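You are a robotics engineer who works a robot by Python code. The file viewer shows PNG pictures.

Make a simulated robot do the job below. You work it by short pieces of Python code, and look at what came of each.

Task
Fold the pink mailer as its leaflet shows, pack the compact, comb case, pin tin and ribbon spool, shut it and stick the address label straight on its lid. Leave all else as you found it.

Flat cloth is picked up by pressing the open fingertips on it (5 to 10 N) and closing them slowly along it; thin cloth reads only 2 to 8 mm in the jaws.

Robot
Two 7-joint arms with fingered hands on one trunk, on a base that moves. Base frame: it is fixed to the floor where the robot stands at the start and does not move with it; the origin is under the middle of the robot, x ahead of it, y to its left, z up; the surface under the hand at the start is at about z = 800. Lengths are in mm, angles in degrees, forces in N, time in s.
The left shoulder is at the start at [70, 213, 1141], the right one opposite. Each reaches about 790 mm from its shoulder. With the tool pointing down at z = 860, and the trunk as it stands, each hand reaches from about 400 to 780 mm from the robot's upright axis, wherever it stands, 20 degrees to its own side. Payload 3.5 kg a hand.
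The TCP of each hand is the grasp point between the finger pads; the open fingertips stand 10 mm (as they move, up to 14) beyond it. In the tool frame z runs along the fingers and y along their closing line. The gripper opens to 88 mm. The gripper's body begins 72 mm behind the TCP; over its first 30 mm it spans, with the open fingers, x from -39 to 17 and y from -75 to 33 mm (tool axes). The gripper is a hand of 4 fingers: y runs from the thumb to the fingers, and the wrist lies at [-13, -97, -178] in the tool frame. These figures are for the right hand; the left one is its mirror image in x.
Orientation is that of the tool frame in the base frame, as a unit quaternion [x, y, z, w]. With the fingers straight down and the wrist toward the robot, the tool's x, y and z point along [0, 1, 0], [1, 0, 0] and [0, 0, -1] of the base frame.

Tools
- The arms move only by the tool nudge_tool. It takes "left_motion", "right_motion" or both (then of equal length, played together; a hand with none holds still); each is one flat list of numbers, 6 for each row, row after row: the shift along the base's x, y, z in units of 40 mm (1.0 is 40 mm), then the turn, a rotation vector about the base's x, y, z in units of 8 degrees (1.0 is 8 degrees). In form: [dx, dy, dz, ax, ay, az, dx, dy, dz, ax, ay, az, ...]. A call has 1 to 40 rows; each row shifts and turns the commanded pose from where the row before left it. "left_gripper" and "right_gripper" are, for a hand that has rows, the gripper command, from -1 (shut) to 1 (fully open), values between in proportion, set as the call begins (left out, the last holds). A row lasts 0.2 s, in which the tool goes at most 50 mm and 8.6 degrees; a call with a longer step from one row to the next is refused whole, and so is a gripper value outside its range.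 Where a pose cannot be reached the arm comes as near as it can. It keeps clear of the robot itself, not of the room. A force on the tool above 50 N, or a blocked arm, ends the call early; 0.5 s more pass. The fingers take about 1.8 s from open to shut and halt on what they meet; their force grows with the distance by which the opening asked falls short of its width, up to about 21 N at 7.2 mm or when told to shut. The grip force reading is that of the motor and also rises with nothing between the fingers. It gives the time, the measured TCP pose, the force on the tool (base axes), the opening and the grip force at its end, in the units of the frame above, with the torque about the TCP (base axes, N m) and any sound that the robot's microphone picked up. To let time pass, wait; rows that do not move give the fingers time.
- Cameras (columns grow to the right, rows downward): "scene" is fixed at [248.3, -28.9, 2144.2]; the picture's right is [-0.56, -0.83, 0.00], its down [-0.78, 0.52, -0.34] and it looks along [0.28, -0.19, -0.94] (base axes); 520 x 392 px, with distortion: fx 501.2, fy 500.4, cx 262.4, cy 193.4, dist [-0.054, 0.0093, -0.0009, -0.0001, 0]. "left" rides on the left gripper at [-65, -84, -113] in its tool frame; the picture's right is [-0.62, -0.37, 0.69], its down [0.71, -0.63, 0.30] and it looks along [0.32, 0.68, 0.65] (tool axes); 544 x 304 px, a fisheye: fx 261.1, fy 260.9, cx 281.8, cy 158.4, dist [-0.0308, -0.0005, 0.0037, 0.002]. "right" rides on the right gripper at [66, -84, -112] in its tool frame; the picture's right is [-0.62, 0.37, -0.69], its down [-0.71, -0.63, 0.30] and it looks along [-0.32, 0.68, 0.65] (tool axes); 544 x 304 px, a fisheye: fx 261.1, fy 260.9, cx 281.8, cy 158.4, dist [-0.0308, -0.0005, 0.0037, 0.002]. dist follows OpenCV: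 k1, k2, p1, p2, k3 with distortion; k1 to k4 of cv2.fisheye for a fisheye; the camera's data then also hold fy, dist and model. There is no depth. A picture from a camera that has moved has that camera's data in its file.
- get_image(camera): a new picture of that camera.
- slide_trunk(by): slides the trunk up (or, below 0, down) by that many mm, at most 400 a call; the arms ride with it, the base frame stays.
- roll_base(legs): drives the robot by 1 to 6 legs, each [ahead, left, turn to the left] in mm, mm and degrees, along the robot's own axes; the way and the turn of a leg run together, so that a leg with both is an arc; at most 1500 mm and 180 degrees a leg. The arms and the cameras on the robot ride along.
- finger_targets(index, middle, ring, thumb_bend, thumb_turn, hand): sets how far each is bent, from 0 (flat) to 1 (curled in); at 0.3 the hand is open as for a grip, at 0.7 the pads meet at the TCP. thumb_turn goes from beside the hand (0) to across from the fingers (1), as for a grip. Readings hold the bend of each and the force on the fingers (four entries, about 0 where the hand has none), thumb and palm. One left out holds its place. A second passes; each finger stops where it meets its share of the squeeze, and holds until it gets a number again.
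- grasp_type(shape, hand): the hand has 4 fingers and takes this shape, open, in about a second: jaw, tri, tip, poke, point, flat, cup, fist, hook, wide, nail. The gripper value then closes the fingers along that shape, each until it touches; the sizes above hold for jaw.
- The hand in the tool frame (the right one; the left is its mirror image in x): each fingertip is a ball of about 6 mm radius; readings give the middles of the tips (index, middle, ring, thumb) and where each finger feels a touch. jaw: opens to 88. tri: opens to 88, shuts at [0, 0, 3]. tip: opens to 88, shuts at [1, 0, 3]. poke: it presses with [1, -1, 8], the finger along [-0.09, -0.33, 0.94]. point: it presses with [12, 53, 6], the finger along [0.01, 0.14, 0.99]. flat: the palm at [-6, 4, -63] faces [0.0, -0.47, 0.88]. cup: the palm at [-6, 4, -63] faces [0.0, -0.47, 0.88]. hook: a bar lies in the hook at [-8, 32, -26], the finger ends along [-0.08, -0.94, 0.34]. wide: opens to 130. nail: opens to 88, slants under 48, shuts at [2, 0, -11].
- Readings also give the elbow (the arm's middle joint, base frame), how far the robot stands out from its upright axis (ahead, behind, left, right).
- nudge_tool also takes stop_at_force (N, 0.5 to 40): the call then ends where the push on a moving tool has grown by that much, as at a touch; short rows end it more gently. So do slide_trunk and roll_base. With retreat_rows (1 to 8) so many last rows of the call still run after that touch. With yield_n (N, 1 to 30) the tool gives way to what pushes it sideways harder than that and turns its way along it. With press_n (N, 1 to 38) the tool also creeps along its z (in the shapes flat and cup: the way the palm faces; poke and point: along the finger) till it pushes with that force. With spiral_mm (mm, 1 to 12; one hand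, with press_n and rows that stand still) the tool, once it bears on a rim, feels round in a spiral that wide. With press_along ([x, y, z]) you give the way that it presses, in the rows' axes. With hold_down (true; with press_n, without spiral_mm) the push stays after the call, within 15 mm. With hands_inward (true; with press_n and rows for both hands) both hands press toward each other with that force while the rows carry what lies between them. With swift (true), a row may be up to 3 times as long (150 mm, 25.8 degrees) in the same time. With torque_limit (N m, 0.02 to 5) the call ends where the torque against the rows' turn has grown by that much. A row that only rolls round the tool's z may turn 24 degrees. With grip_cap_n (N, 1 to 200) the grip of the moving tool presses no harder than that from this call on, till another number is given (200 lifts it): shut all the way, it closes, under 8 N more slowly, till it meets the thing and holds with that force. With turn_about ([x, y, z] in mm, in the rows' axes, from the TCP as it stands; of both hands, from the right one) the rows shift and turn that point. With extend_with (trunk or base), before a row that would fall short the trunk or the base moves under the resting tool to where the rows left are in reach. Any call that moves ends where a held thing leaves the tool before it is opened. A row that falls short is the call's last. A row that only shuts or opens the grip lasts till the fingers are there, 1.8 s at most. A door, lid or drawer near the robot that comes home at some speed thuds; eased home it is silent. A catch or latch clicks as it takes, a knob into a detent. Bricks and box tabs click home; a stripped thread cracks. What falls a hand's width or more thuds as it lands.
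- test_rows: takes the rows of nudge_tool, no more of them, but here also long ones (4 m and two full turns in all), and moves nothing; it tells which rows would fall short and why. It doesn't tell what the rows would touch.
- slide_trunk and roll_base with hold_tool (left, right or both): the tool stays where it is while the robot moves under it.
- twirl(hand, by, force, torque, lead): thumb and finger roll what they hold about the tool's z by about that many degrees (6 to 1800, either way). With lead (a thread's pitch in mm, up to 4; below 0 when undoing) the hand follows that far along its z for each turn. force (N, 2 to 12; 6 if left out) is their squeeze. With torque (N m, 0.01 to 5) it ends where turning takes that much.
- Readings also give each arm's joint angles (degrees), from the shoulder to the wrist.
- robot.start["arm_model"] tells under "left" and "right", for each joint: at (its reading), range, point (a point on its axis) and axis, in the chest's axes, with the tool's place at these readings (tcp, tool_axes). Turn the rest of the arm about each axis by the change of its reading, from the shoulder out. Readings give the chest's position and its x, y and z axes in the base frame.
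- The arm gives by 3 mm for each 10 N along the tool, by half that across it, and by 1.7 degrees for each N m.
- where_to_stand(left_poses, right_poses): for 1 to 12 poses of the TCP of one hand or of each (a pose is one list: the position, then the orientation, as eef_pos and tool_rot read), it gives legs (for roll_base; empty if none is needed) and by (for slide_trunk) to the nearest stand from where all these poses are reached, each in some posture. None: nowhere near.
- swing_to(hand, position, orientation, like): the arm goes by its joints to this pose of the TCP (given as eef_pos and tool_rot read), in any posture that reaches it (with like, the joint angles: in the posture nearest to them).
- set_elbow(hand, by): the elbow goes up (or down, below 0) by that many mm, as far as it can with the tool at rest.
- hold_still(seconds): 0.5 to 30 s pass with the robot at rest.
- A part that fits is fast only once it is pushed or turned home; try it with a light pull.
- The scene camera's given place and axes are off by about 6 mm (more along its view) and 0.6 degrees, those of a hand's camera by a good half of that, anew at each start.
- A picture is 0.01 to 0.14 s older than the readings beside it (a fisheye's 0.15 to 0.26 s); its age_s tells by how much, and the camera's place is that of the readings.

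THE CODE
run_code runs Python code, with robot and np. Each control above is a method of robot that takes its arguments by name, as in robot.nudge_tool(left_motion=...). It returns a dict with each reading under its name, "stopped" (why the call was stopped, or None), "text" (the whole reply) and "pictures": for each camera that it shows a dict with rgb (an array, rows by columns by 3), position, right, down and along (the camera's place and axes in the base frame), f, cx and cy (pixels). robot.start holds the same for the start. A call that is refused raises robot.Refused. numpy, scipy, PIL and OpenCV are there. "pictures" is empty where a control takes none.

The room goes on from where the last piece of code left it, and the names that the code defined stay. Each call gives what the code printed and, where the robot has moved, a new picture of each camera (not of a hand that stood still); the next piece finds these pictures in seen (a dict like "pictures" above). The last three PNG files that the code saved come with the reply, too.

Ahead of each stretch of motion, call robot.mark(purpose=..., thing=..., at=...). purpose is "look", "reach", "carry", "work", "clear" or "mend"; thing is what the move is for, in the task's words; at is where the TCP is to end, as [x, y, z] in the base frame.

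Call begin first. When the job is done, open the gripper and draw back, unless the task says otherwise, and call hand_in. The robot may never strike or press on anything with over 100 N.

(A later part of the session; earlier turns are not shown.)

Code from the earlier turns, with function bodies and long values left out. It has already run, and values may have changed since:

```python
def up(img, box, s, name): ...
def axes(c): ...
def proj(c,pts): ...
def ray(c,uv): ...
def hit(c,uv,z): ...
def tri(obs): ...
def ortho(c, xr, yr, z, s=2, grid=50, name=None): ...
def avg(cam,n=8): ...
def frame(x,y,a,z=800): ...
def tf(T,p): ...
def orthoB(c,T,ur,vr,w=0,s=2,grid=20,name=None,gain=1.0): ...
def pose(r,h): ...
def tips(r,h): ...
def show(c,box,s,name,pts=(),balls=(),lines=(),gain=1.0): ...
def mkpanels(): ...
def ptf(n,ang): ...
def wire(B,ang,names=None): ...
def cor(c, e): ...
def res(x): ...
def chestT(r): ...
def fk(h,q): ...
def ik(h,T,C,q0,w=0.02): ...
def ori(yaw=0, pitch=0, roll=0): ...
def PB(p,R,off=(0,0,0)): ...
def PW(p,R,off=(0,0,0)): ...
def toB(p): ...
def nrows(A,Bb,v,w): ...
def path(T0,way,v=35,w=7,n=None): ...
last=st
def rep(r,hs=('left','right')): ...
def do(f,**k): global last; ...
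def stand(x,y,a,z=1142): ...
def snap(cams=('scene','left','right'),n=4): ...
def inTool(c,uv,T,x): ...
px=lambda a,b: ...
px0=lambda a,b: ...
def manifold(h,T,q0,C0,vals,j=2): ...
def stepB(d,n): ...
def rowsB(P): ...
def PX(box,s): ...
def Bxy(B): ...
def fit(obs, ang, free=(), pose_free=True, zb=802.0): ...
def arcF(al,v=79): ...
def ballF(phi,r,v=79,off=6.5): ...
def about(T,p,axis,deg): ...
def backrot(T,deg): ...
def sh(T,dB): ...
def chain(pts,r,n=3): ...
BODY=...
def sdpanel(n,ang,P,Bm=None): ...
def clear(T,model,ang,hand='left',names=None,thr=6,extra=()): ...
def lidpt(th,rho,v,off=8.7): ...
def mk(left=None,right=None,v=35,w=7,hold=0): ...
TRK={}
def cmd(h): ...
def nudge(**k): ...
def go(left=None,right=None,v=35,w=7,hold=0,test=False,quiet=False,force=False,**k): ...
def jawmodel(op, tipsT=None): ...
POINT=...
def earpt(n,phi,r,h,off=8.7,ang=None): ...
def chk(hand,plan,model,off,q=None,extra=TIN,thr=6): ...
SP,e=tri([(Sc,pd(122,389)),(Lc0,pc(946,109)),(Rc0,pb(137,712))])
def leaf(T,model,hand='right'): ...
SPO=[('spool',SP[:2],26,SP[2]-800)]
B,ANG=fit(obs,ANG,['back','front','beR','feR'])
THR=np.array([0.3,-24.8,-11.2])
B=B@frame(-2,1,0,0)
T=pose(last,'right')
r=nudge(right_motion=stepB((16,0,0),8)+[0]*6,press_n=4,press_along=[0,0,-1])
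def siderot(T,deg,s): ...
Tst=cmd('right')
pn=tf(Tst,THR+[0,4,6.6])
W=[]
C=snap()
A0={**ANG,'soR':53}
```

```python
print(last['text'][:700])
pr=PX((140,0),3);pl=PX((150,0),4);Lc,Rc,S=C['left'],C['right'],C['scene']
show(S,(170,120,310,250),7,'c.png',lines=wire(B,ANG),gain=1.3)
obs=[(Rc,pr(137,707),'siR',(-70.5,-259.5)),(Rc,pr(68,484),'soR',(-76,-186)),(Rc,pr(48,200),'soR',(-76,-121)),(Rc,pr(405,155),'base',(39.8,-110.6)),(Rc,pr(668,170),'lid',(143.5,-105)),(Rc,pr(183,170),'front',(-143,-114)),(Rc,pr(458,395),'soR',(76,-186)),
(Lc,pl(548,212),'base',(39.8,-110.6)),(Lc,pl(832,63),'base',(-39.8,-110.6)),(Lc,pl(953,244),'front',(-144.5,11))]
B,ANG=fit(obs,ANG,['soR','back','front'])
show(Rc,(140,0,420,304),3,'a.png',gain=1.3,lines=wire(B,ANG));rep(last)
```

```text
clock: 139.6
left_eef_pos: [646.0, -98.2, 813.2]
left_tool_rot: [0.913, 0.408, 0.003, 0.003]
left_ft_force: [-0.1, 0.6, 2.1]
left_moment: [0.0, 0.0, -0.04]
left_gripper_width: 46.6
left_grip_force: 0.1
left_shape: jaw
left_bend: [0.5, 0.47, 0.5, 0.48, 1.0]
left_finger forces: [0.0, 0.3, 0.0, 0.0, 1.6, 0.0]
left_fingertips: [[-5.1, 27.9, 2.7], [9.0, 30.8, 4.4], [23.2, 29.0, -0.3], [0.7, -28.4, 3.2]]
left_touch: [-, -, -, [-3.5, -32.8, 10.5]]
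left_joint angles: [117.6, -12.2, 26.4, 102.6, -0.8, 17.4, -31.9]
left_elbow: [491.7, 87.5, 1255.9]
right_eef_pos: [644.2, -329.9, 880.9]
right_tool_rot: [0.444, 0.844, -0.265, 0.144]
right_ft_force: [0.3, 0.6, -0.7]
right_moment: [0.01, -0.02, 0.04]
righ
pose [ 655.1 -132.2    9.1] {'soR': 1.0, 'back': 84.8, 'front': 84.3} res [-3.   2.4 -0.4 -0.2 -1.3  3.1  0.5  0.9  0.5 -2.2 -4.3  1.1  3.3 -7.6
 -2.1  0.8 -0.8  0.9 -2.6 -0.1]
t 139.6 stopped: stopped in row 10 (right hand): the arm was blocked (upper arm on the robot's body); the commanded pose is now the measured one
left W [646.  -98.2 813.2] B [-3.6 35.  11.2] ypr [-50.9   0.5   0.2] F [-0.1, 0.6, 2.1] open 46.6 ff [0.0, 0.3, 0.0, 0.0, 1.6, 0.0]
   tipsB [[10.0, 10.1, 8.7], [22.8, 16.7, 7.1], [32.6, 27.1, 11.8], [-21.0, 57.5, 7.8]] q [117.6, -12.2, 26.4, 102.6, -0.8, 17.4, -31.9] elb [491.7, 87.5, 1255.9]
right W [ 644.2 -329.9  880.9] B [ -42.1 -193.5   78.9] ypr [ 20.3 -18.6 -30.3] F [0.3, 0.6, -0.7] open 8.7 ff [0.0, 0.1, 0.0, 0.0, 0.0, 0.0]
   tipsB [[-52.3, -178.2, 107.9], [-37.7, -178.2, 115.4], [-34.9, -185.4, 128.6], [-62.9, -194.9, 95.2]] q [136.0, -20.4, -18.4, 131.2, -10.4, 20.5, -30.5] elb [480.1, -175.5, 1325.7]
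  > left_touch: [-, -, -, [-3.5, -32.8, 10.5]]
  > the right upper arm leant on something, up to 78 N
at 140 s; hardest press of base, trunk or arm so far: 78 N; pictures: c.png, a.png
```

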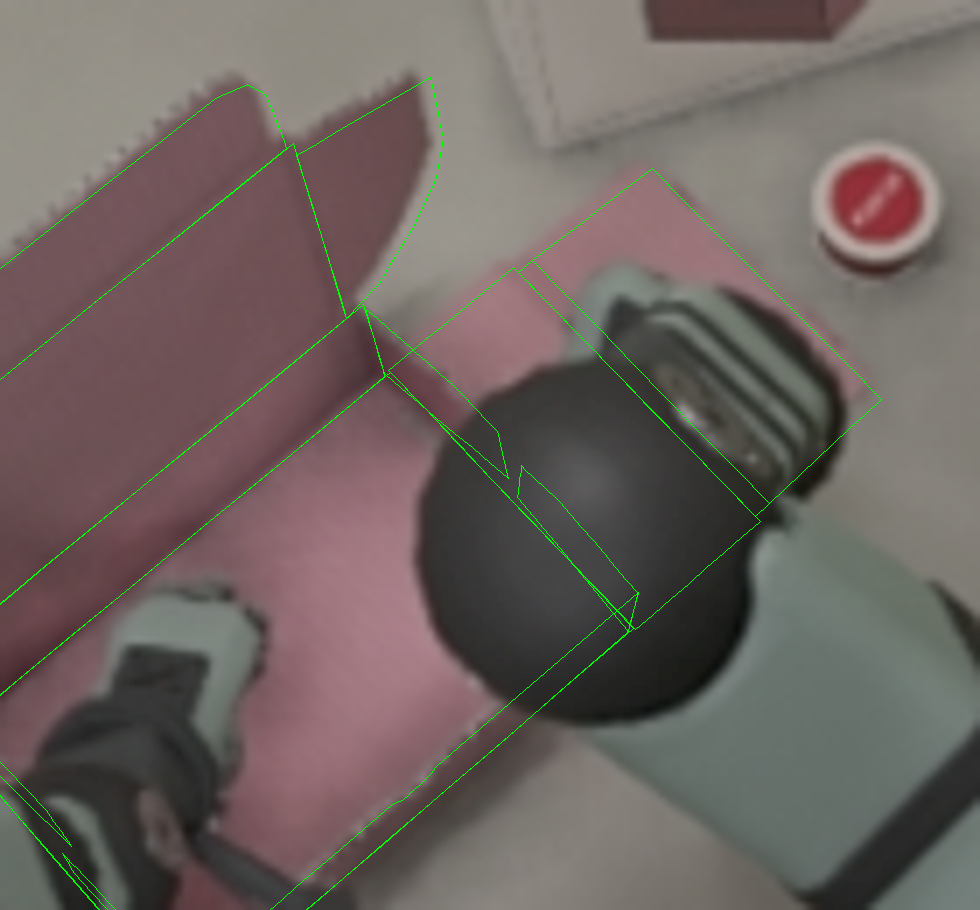

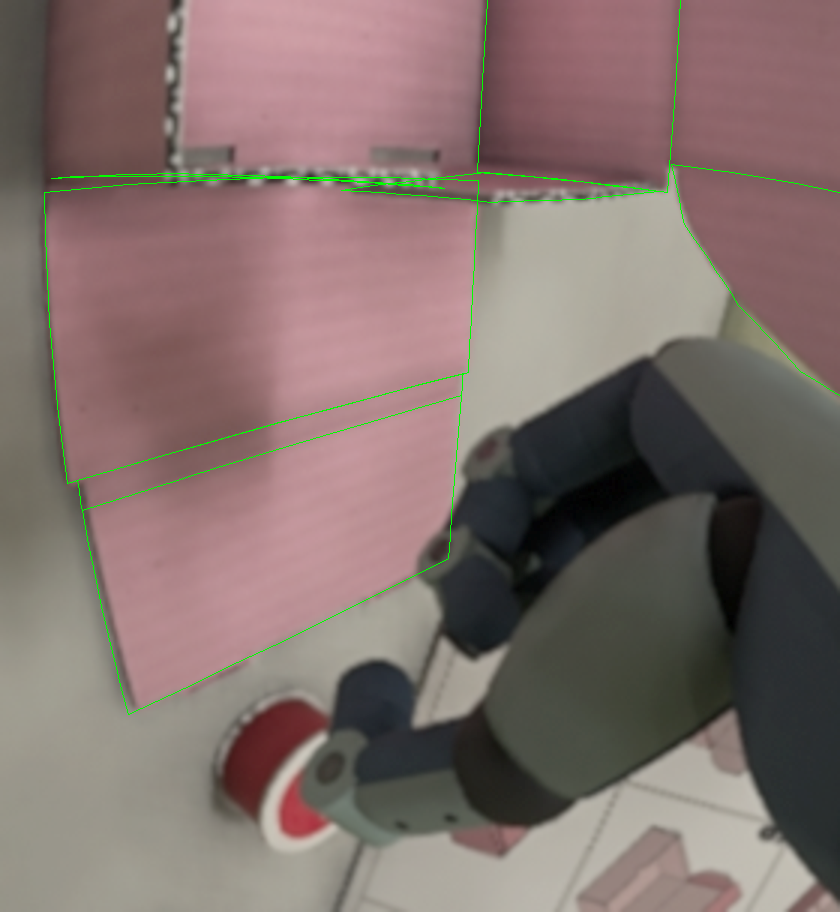

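```python
TRK.clear()
robot.mark(purpose='mend',thing='pink mailer right side wall',at=tf(B,[-62,-228,0]).round().tolist())
THR=np.array([0.8,-24.4,-11.0])
W=[PB((-75,-225,60),ori(27,-10,-12),THR),PB((-84,-240,25),ori(32,-3,2),THR),PB((-83,-240,9),ori(32,-3,2),THR)]
go(right=W,v=22,w=6)
r=nudge(left_motion=[0]*6*5,press_n=28,hold_down=True);rep(r,['left'])
C=snap(('right',))
orthoB(C['right'],B,(-120,100),(-300,-80),1,4,grid=10,name='b.png',gain=1.2);
```

```text
t 142.2 stopped: None
right W [ 627.  -365.4  800.3] B [ -64.7 -225.8   -1.7] ypr [32.  -2.8  2. ] F [0.8, 0.2, 0.1] open 8.7 ff [0.0, 0.0, 0.0, 0.0, 0.1, 0.0]
   tipsB [[-75.2, -231.0, 30.6], [-60.4, -234.1, 37.0], [-56.6, -247.3, 43.7], [-84.8, -238.3, 10.3]] q [123.1, 28.2, -27.9, 115.1, -42.3, 6.0, -70.5] elb [525.1, -416.9, 1259.3]
  > left_touch: [-, [6.5, 27.8, 9.9], -, -]
  > the right upper arm leant on something, up to 51 N
t 143.7 stopped: None
left W [646.6 -99.6 812.7] B [-3.3 33.5 10.7] ypr [-50.8   0.3   0. ] F [-2.4, 1.4, 28.9] open 45.7 ff [8.1, 2.7, 0.0, 0.0, 18.3, 0.0]
   tipsB [[10.9, 9.0, 6.6], [20.7, 18.2, 8.3], [33.0, 25.7, 11.1], [-22.8, 57.3, 7.5]] q [117.0, -12.3, 26.2, 101.2, -0.9, 16.2, -31.8] elb [495.8, 89.1, 1251.9]
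  > left_mean force: [-1.12, 0.51, 23.53]
  > left_touch: [[-7.3, 29.7, 9.8], [8.0, 26.9, 9.9], -, [-4.1, -33.7, 10.1]]
  > right_mean force: [0.0, -0.09, -0.07]
at 144 s; hardest press of base, trunk or arm so far: 78 N; pictures: scene, right, b.png
```

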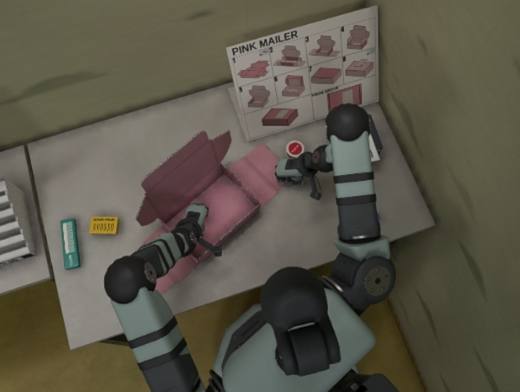

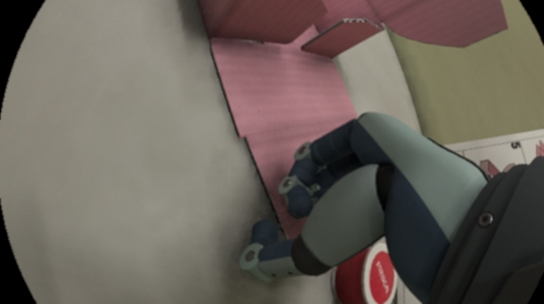

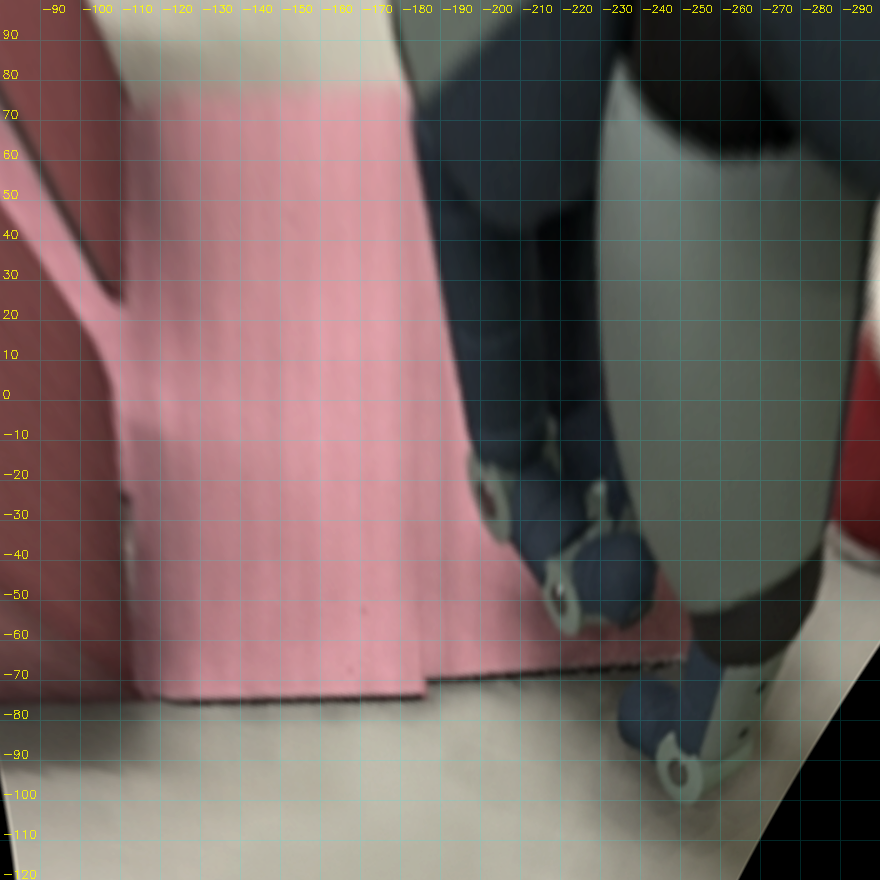

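```python
robot.mark(purpose='work',thing='pink mailer right side wall',at=tf(B,[-42,-190,80]).round().tolist())
T=pose(last,'right');go(right=sh(T,(5,0,-5.5)),v=4,quiet=True)
r=nudge(right_motion=stepB((14,0,0),5),press_n=3.5,press_along=[0,0,-1]);rep(r,['right'])
th=np.radians([0,1.5,5,11,19,28,37,46])
P=np.c_[[0,1.5,2.5,3.2,3.8,4.3,4.7,5],-124*np.cos(th),124*np.sin(th)]
a=dict(right_motion=rowsB(P)+[0]*6);t=robot.test_rows(**a)['text'];assert 'every row' in t,t
r=nudge(**a);rep(r,['right'])
C=snap()
A0={**ANG,'soR':45}
show(C['right'],(140,0,420,304),3,'a.png',gain=1.3,lines=wire(B,A0,['soR','siR','base']));
```

```text
t 146.9 stopped: None
right W [ 642.9 -365.   793.2] B [ -48.9 -227.9   -8.8] ypr [31.9 -3.   1.9] F [-5.6, -1.3, 5.8] open 8.9 ff [0.1, 0.0, 0.0, 0.0, 10.0, 0.0]
   tipsB [[-59.4, -233.0, 23.5], [-44.6, -236.1, 29.9], [-40.8, -249.3, 36.7], [-71.5, -239.3, 5.1]] q [120.4, 27.6, -25.0, 109.8, -40.7, 4.6, -66.4] elb [533.5, -411.6, 1249.6]
  > left_touch: [[-7.5, 28.7, 10.6], [6.2, 29.0, 10.1], -, [-3.2, -33.1, 9.6]]
  > right_touch: [-, -, -, [-0.3, -21.2, -6.6]]
t 149.0 stopped: None
right W [ 643.3 -326.   879.7] B [ -42.3 -189.5   77.7] ypr [31.9 -3.   1.9] F [-0.3, -0.9, -0.1] open 8.9 ff [0.0, 0.1, 0.0, 0.0, 0.0, 0.0]
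   tipsB [[-52.9, -194.6, 110.0], [-38.0, -197.7, 116.4], [-34.2, -210.9, 123.2], [-63.2, -201.6, 89.7]] q [137.4, 17.7, -27.8, 121.3, -37.9, 1.4, -59.6] elb [499.1, -370.2, 1329.6]
  > left_touch: [[-8.2, 29.9, 10.4], [7.6, 27.6, 9.9], -, [-4.3, -32.3, 9.0]]
at 149 s; hardest press of base, trunk or arm so far: 78 N; pictures: scene, right, a.png
```

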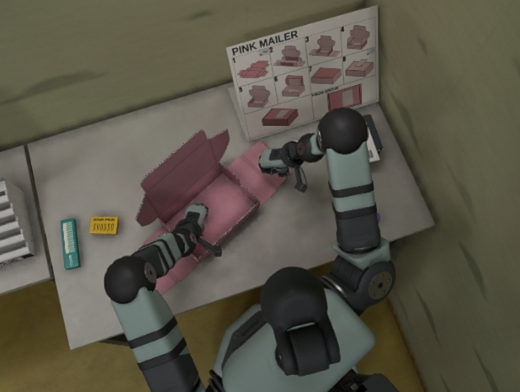

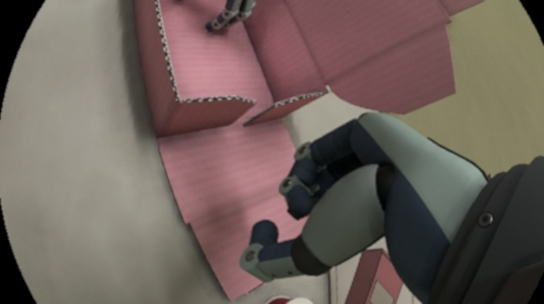

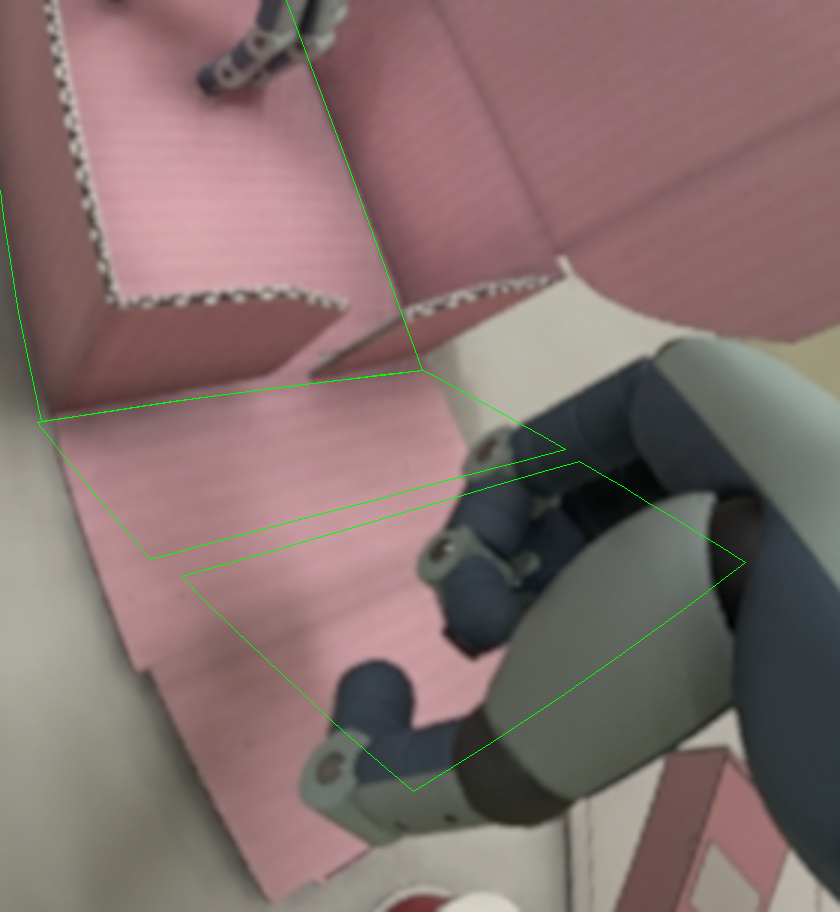

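```python
robot.mark(purpose='mend',thing='pink mailer right side wall',at=PB((-16,-266,5),ori(34,-2,-5),THR)[:3,3].round().tolist())
go(right=[PB((-16,-264,38),ori(34,-2,-5),THR)],v=25)
C=snap()
orthoB(C['right'],B,(-100,100),(-350,-150),1,4.5,grid=10,name='b.png',gain=1.2)
print(toB(SP))
show(C['right'],(100,0,420,304),3,'a.png',gain=1.3,lines=wire(B,{**ANG,'soR':0},['soR','siR','base']));
```

```text
t 150.3 stopped: None
right W [ 700.8 -380.2  830.7] B [   5.9 -252.1   28.7] ypr [34.3 -1.5 -5. ] F [-0.2, 1.2, -0.4] open 8.9 ff [0.1, 0.0, 0.1, 0.0, 0.1, 0.0]
   tipsB [[-7.3, -255.0, 60.3], [7.0, -256.8, 68.2], [10.7, -269.2, 76.4], [-15.4, -264.2, 39.9]] q [124.7, 24.7, -26.0, 103.8, -39.4, 1.6, -64.6] elb [527.0, -400.2, 1273.8]
  > left_touch: [-, [7.0, 28.0, 10.7], -, [-2.9, -32.2, 9.8]]
[ -17.13963577 -305.72522055   26.42695222]
at 150 s; hardest press of base, trunk or arm so far: 78 N; pictures: scene, right, b.png, a.png
```

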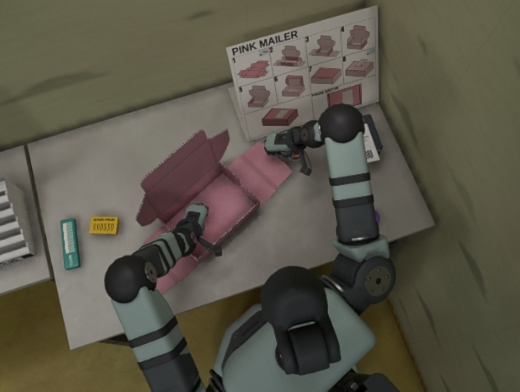

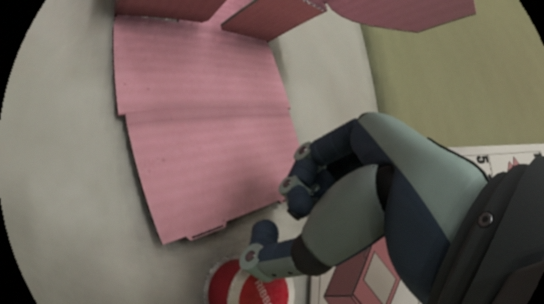

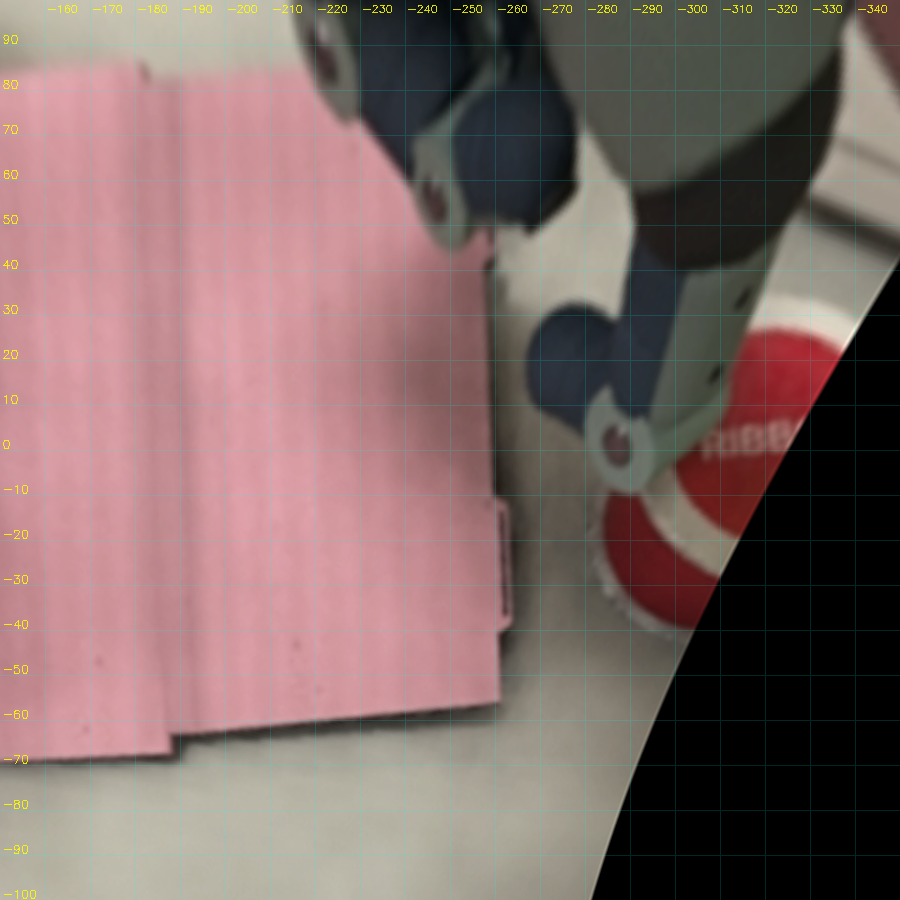

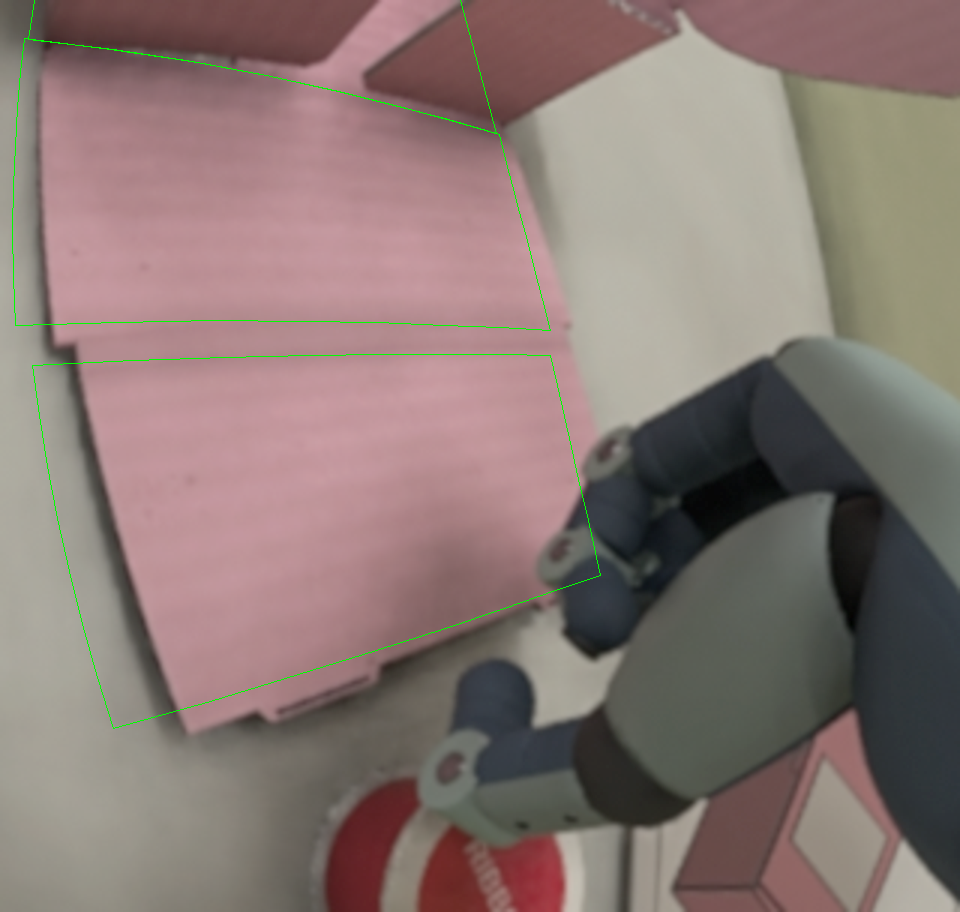

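```python
pr=PX((100,0),3);Lc,Rc,S=C['left'],C['right'],C['scene']
obs=[(Rc,pr(189,734),'siR',(-70.5,-259.5)),(Rc,pr(56,346),'soR',(-76,-186)),(Rc,pr(42,58),'soR',(-76,-121)),(Rc,pr(571,324),'soR',(76,-186)),(Rc,pr(503,133),'soR',(76,-118)),(Rc,pr(681,12),'lid',(143.5,-105)),(Rc,pr(262,711),'siR',(-55,-259.5)),(Rc,pr(378,663),'siR',(-25,-259.5))]
show(S,(90,120,310,310),5,'c.png',lines=wire(B,ANG),gain=1.3)
Bn,An=fit(obs,ANG,['soR','siR'])
print(tf(ptf('siR',An),[0,-256.4,-1.7]))
show(Lc,(150,0,544,304),3,'b.png',gain=1.3,lines=wire(Bn,An));
```

```text
pose [ 656.5 -133.5   11.2] {'soR': 1.0, 'siR': 4.1} res [-1.2  0.4  0.5 -1.2  0.8  3.4 -0.9  0.3  2.2  1.2 -2.6 -1.8 -1.1 -0.6
  1.7 -0.1]
[   0.         -256.37217394    5.39234844]
at 150 s; hardest press of base, trunk or arm so far: 78 N; pictures: c.png, b.png
```

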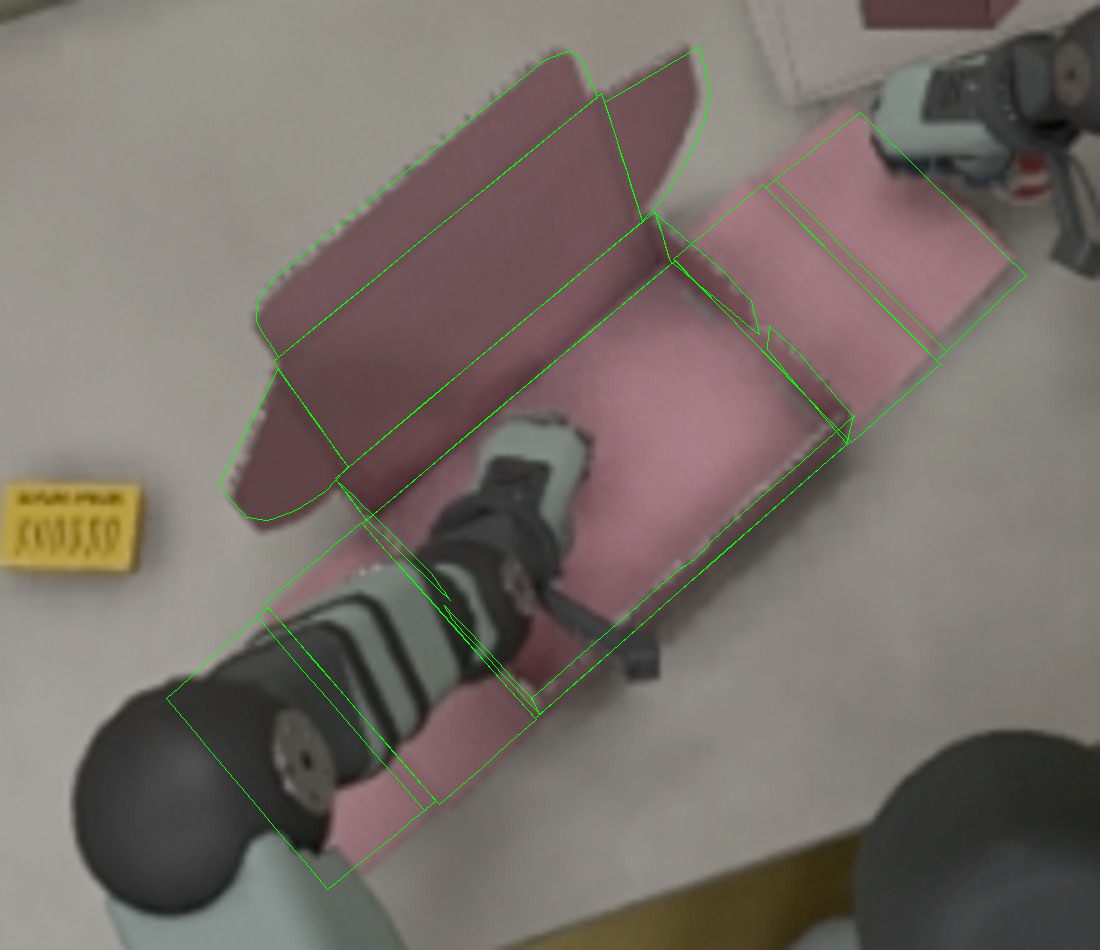

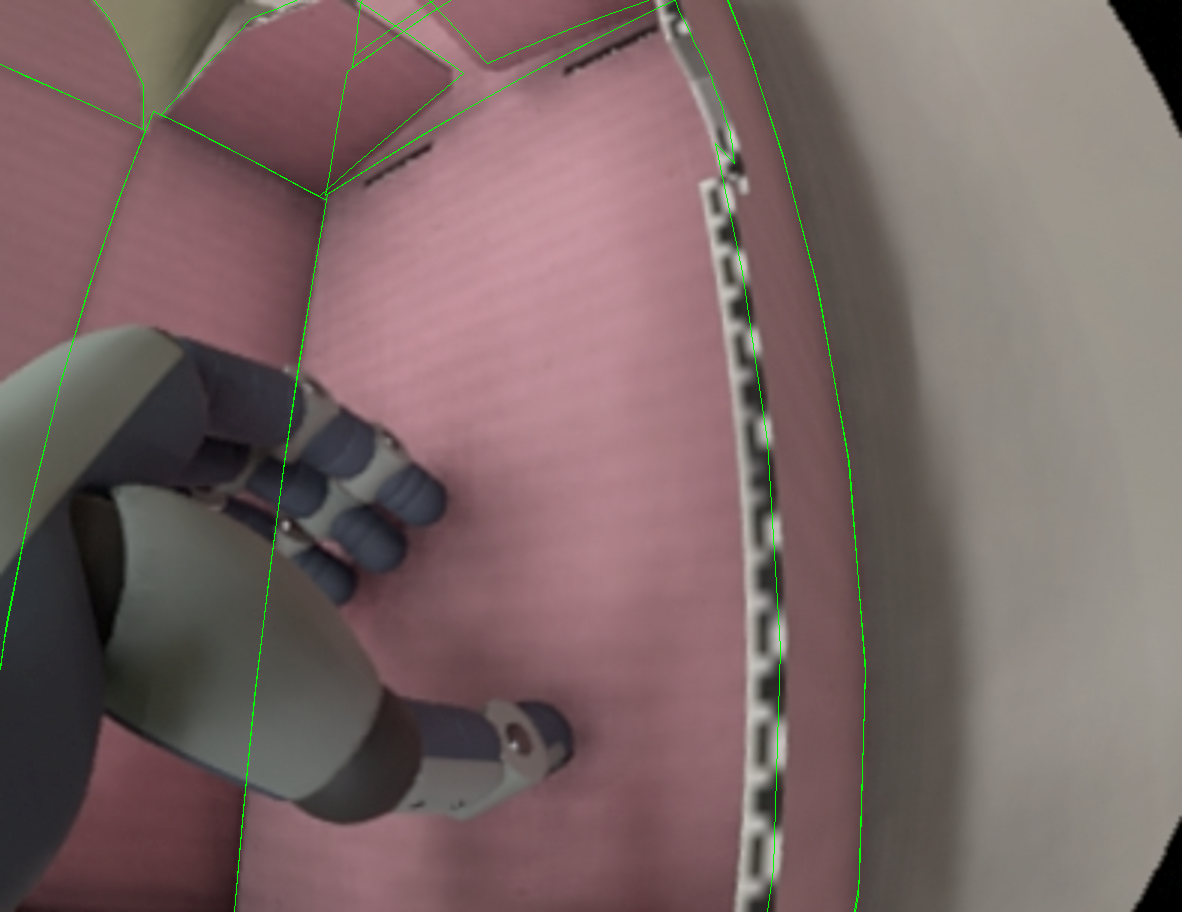

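```python
B,ANG=Bn,An
NAILM={'thumb':chain([(0,-39,-38),(0,-43.4,-18),(0,-24.5,-11)],7.5)+chain([(-2,-24,-80),(0,-36,-48)],14),'fist':chain([(-6,27,-52),(-5,24,-26),(-4,3,-22),(-4,-13,-32)],7)+POINT['fist'],**BODY}
O=ori(42,7,0)
def sidept(phi,rad,u,s,off=8.7):
    a=np.radians(phi);return (u,s*(115.6+rad*np.cos(a)+off*np.sin(a)),1+rad*np.sin(a)-off*np.cos(a))
W0=[PB((-50,-272,36),O,THR),PB((-50,-271,12),O,THR),PB((-50,-270,4.6),O,THR)]
W1=[PB(p,O,THR) for p in[(-50,-264,4.6),(-50,-260.5,5.5),(-50,-258,10)]]+[PB(sidept(a,rad,-50,-1),O,THR) for a,rad in[(12,140),(20,138),(30,137),(42,137),(54,137),(64,137)]]
for T in W0+W1[:3]: print(clear(T,NAILM,ANG,'right',names=['base'],extra=SPO,thr=10),leaf(T,NAILM))
go(right=W0,v=15)
robot.mark(purpose='work',thing='pink mailer right side wall',at=W1[-1][:3,3].round().tolist())
go(right=W1[:5],v=4.5,hold=1)
C=snap(('right',))
show(C['right'],(140,0,420,304),3,'a.png',gain=1.3,lines=wire(B,{**ANG,'soR':18,'siR':4},['soR','siR','base']));
```

```text
['thumb/spool:7'] (85, 'fist')
['thumb/table:6', 'thumb/spool:3', 'fist/spool:4'] (73, 'fist')
['thumb/table:-1', 'thumb/spool:4', 'fist/spool:1'] (70, 'fist')
['thumb/table:-1', 'thumb/spool:7', 'fist/spool:6'] (72, 'fist')
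['thumb/table:-1', 'thumb/spool:10', 'fist/spool:9'] (74, 'fist')
['thumb/table:4'] (77, 'fist')
t 151.8 stopped: None
right W [ 676.3 -390.1  798.3] B [ -30.6 -255.5   -3.7] ypr [41.9  6.7 -0.1] F [0.0, -0.5, -0.1] open 8.9 ff [0.1, 0.0, 0.0, 0.1, 0.1, 0.1]
   tipsB [[-44.7, -265.1, 26.1], [-30.7, -266.2, 34.6], [-25.7, -279.1, 41.1], [-50.5, -271.9, 4.1]] q [115.6, 36.6, -24.3, 95.0, -52.1, -8.1, -76.5] elb [524.2, -451.0, 1220.2]
  > left_touch: [-, [7.3, 27.5, 10.0], -, [-3.2, -33.5, 10.2]]
t 154.4 stopped: None
right W [ 671.4 -364.3  833.4] B [ -30.4 -229.3   31.4] ypr [42.   7.2 -0.2] F [0.0, -0.1, -0.5] open 9.0 ff [0.1, 0.0, 0.1, 0.0, 0.5, 0.0]
   tipsB [[-44.7, -239.0, 61.1], [-30.8, -240.1, 69.7], [-25.8, -253.1, 76.1], [-50.3, -245.7, 38.9]] q [123.3, 32.5, -27.2, 103.5, -51.4, -6.5, -76.4] elb [521.2, -434.6, 1254.4]
  > left_touch: [[-9.0, 29.9, 9.7], [7.2, 26.7, 10.5], -, [-3.2, -32.0, 10.0]]
  > right_touch: [-, -, -, [2.3, -23.2, -17.3]]
at 154 s; hardest press of base, trunk or arm so far: 78 N; pictures: scene, right, a.png
```

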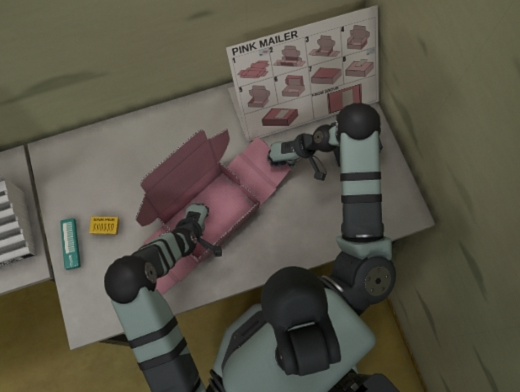

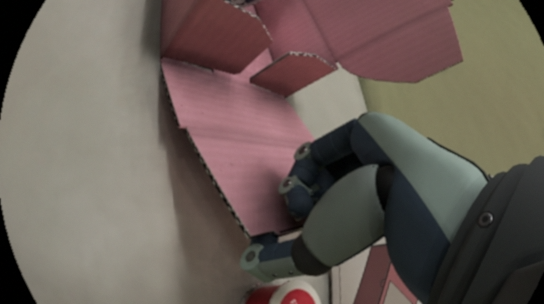

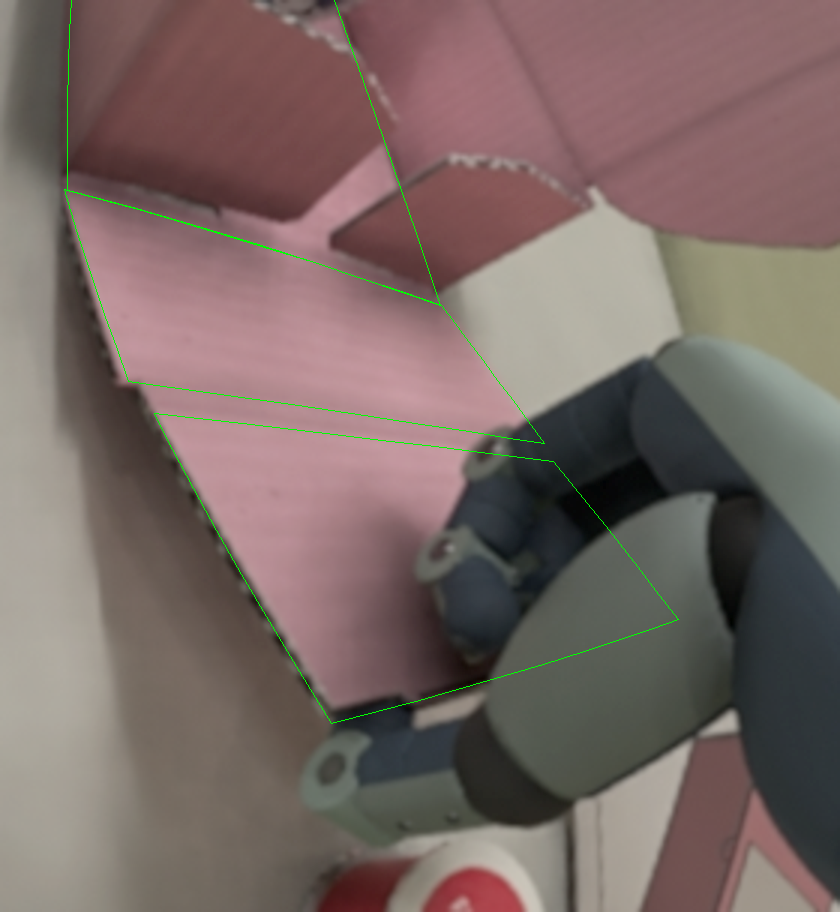

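```python
print(Bxy(B), ANG)
for w in W1: print(toB(w[:3,3]).round(1))
C=snap()
show(C['scene'],(130,60,420,300),4,'a.png',lines=wire(B,ANG))
show(C['right'],(0,0,544,304),2,'b.png',lines=wire(B,ANG))
show(C['left'],(0,0,544,304),2,'c.png',lines=wire(B,ANG))
rep(last)
```

```text
[np.float64(656.4807168694994), np.float64(-133.49524354056157), np.float64(11.243947355947189)] {'front': 84.3, 'back': 84.8, 'dfL': 18, 'beL': 93.9, 'feL': 89, 'beR': 84.8, 'feR': 87.2, 'soR': 1.0, 'siR': 4.1}
[ -30.5 -247.5   -3.3]
[ -30.5 -244.    -2.4]
[ -30.5 -241.5    2.1]
[ -30.5 -237.8   13.7]
[ -30.5 -231.7   32.1]
[ -30.5 -222.1   54. ]
[ -30.5 -206.7   78.3]
[ -30.5 -186.7   98.8]
[ -30.5 -167.   112.4]
t 154.4 stopped: None
left W [647.6 -99.9 813.8] B [-2.2 34.7 11.8] ypr [-53.1   0.2  -0.1] F [-3.0, 1.1, 27.3] open 44.2 ff [9.2, 2.2, 0.0, 0.0, 16.5, 0.1]
   tipsB [[10.9, 10.0, 9.1], [23.0, 17.7, 9.5], [33.8, 25.4, 12.2], [-19.0, 58.2, 9.8]] q [117.1, -12.4, 26.2, 101.2, -0.9, 16.2, -31.8] elb [495.3, 88.5, 1250.2]
right W [ 671.4 -364.3  833.4] B [ -30.4 -229.3   31.4] ypr [42.   7.2 -0.2] F [0.0, -0.1, -0.5] open 9.0 ff [0.1, 0.0, 0.1, 0.0, 0.5, 0.0]
   tipsB [[-44.7, -239.0, 61.1], [-30.8, -240.1, 69.7], [-25.8, -253.1, 76.1], [-50.3, -245.7, 38.9]] q [123.3, 32.5, -27.2, 103.5, -51.4, -6.5, -76.4] elb [521.2, -434.6, 1254.4]
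  > left_touch: [[-9.0, 29.9, 9.7], [7.2, 26.7, 10.5], -, [-3.2, -32.0, 10.0]]
  > right_touch: [-, -, -, [2.3, -23.2, -17.3]]
at 154 s; hardest press of base, trunk or arm so far: 78 N; pictures: a.png, b.png, c.png
```

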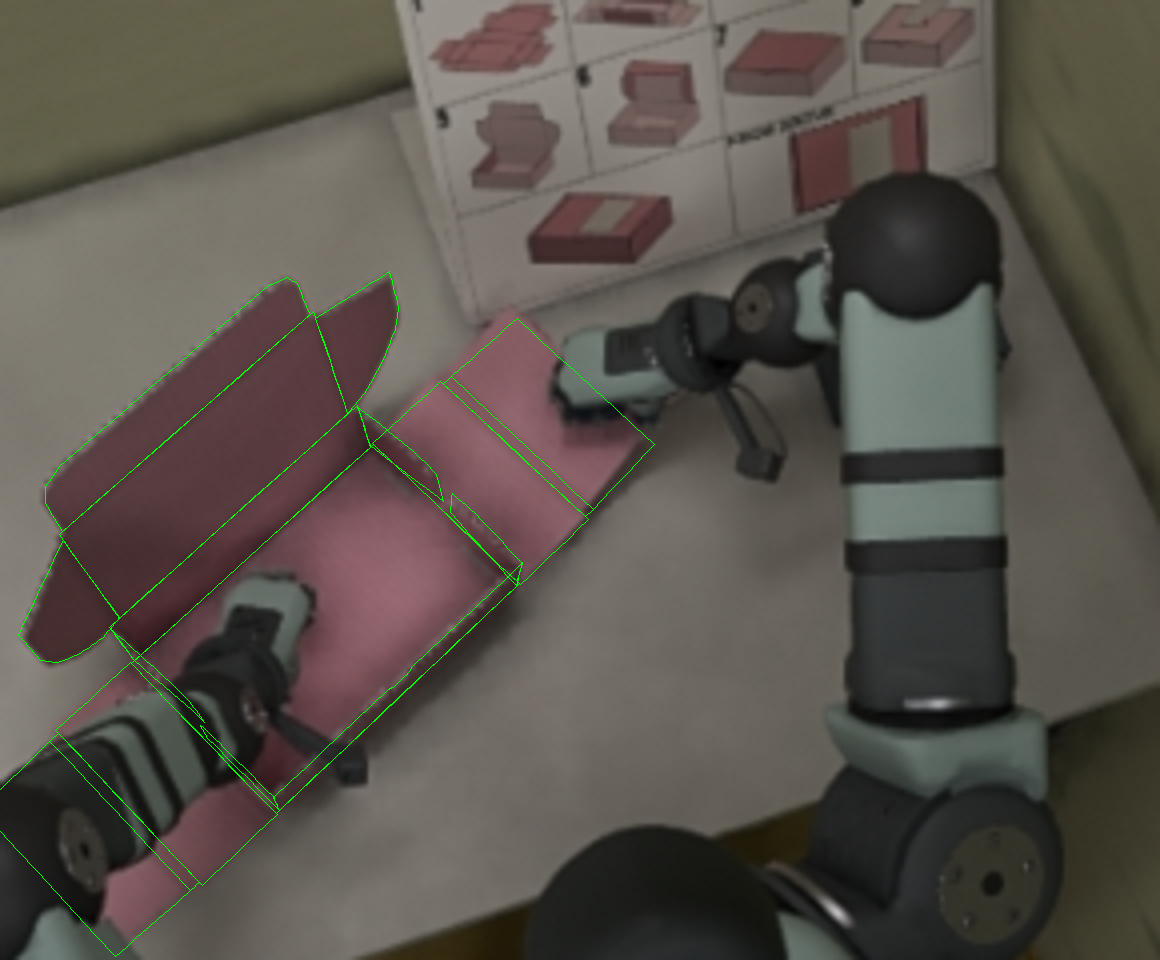

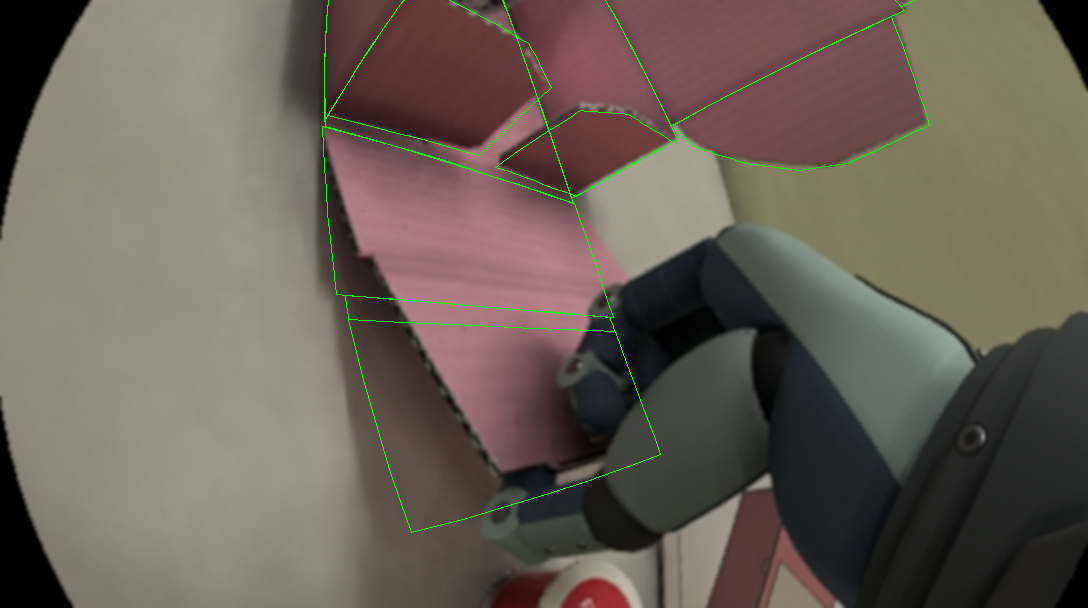

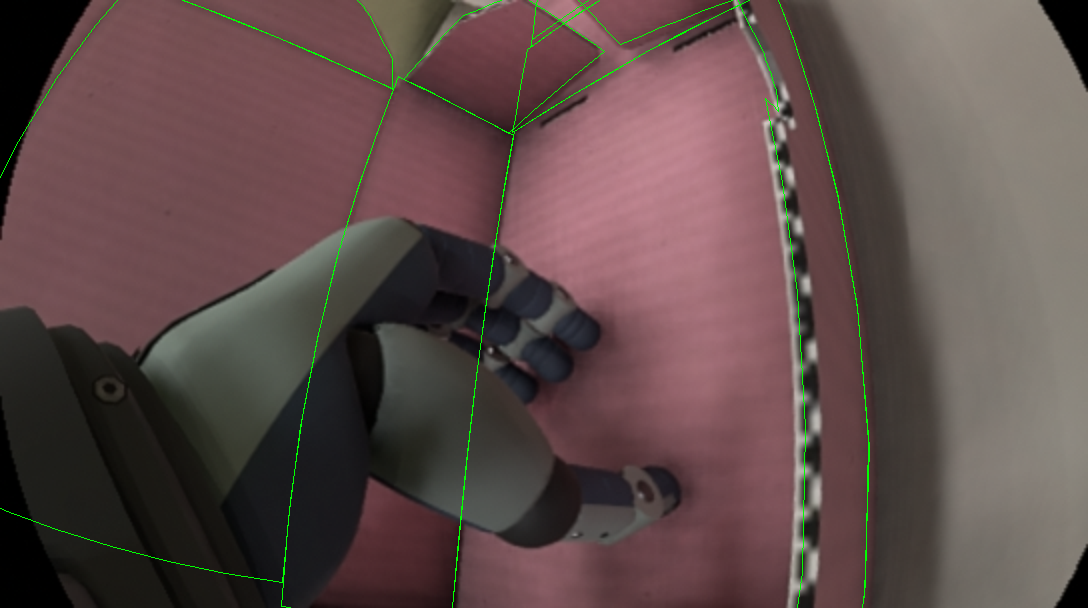

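```python
for T,ph in zip(W1[4:],[18,30,42,54,64]):
    print(ph,toB(tf(T,THR)).round(1),clear(T,NAILM,{**ANG,'soR':ph,'siR':2},'right',thr=6))
robot.mark(purpose='work',thing='right side wall of the pink mailer',at=W1[-1][:3,3].round().tolist())
r=go(right=W1[5:],v=15)
C=snap()
A={**ANG,'soR':64,'siR':2}
show(C['scene'],(130,60,420,300),3,'a.png',lines=wire(B,A))
show(C['right'],(0,0,544,304),2,'b.png',lines=wire(B,A))
show(C['left'],(0,0,544,304),2,'c.png',lines=wire(B,A))
```

```text
18 [ -50.  -248.3   40. ] ['thumb/siR:-4o']
30 [ -50.  -238.6   62. ] ['thumb/siR:1o', 'fist/siR:4i']
42 [ -50.  -223.2   86.2] ['thumb/siR:1o', 'fist/siR:3i']
54 [ -50.  -203.2  106.7] ['thumb/siR:1o', 'fist/siR:3i']
64 [ -50.  -183.5  120.3] ['thumb/siR:1o', 'fist/siR:4i']
t 156.5 stopped: None
right W [ 658.6 -303.2  913.8] B [ -31.  -166.9  111.8] ypr [42.6  6.9  0.3] F [-0.3, -0.6, -1.0] open 9.0 ff [0.0, 0.0, 0.1, 0.0, 0.8, 0.1]
   tipsB [[-45.0, -176.8, 141.6], [-30.9, -177.8, 150.1], [-25.7, -190.7, 156.4], [-50.6, -184.5, 120.0]] q [139.2, 20.4, -29.1, 118.4, -48.4, -5.2, -70.4] elb [491.6, -386.7, 1333.8]
  > left_touch: [[-9.2, 29.5, 9.9], [6.9, 27.9, 9.9], -, [-3.9, -32.2, 10.0]]
  > right_touch: [-, -, -, [4.4, -21.0, -13.2]]
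at 156 s; hardest press of base, trunk or arm so far: 78 N; pictures: scene, right, a.png, b.png, c.png
```

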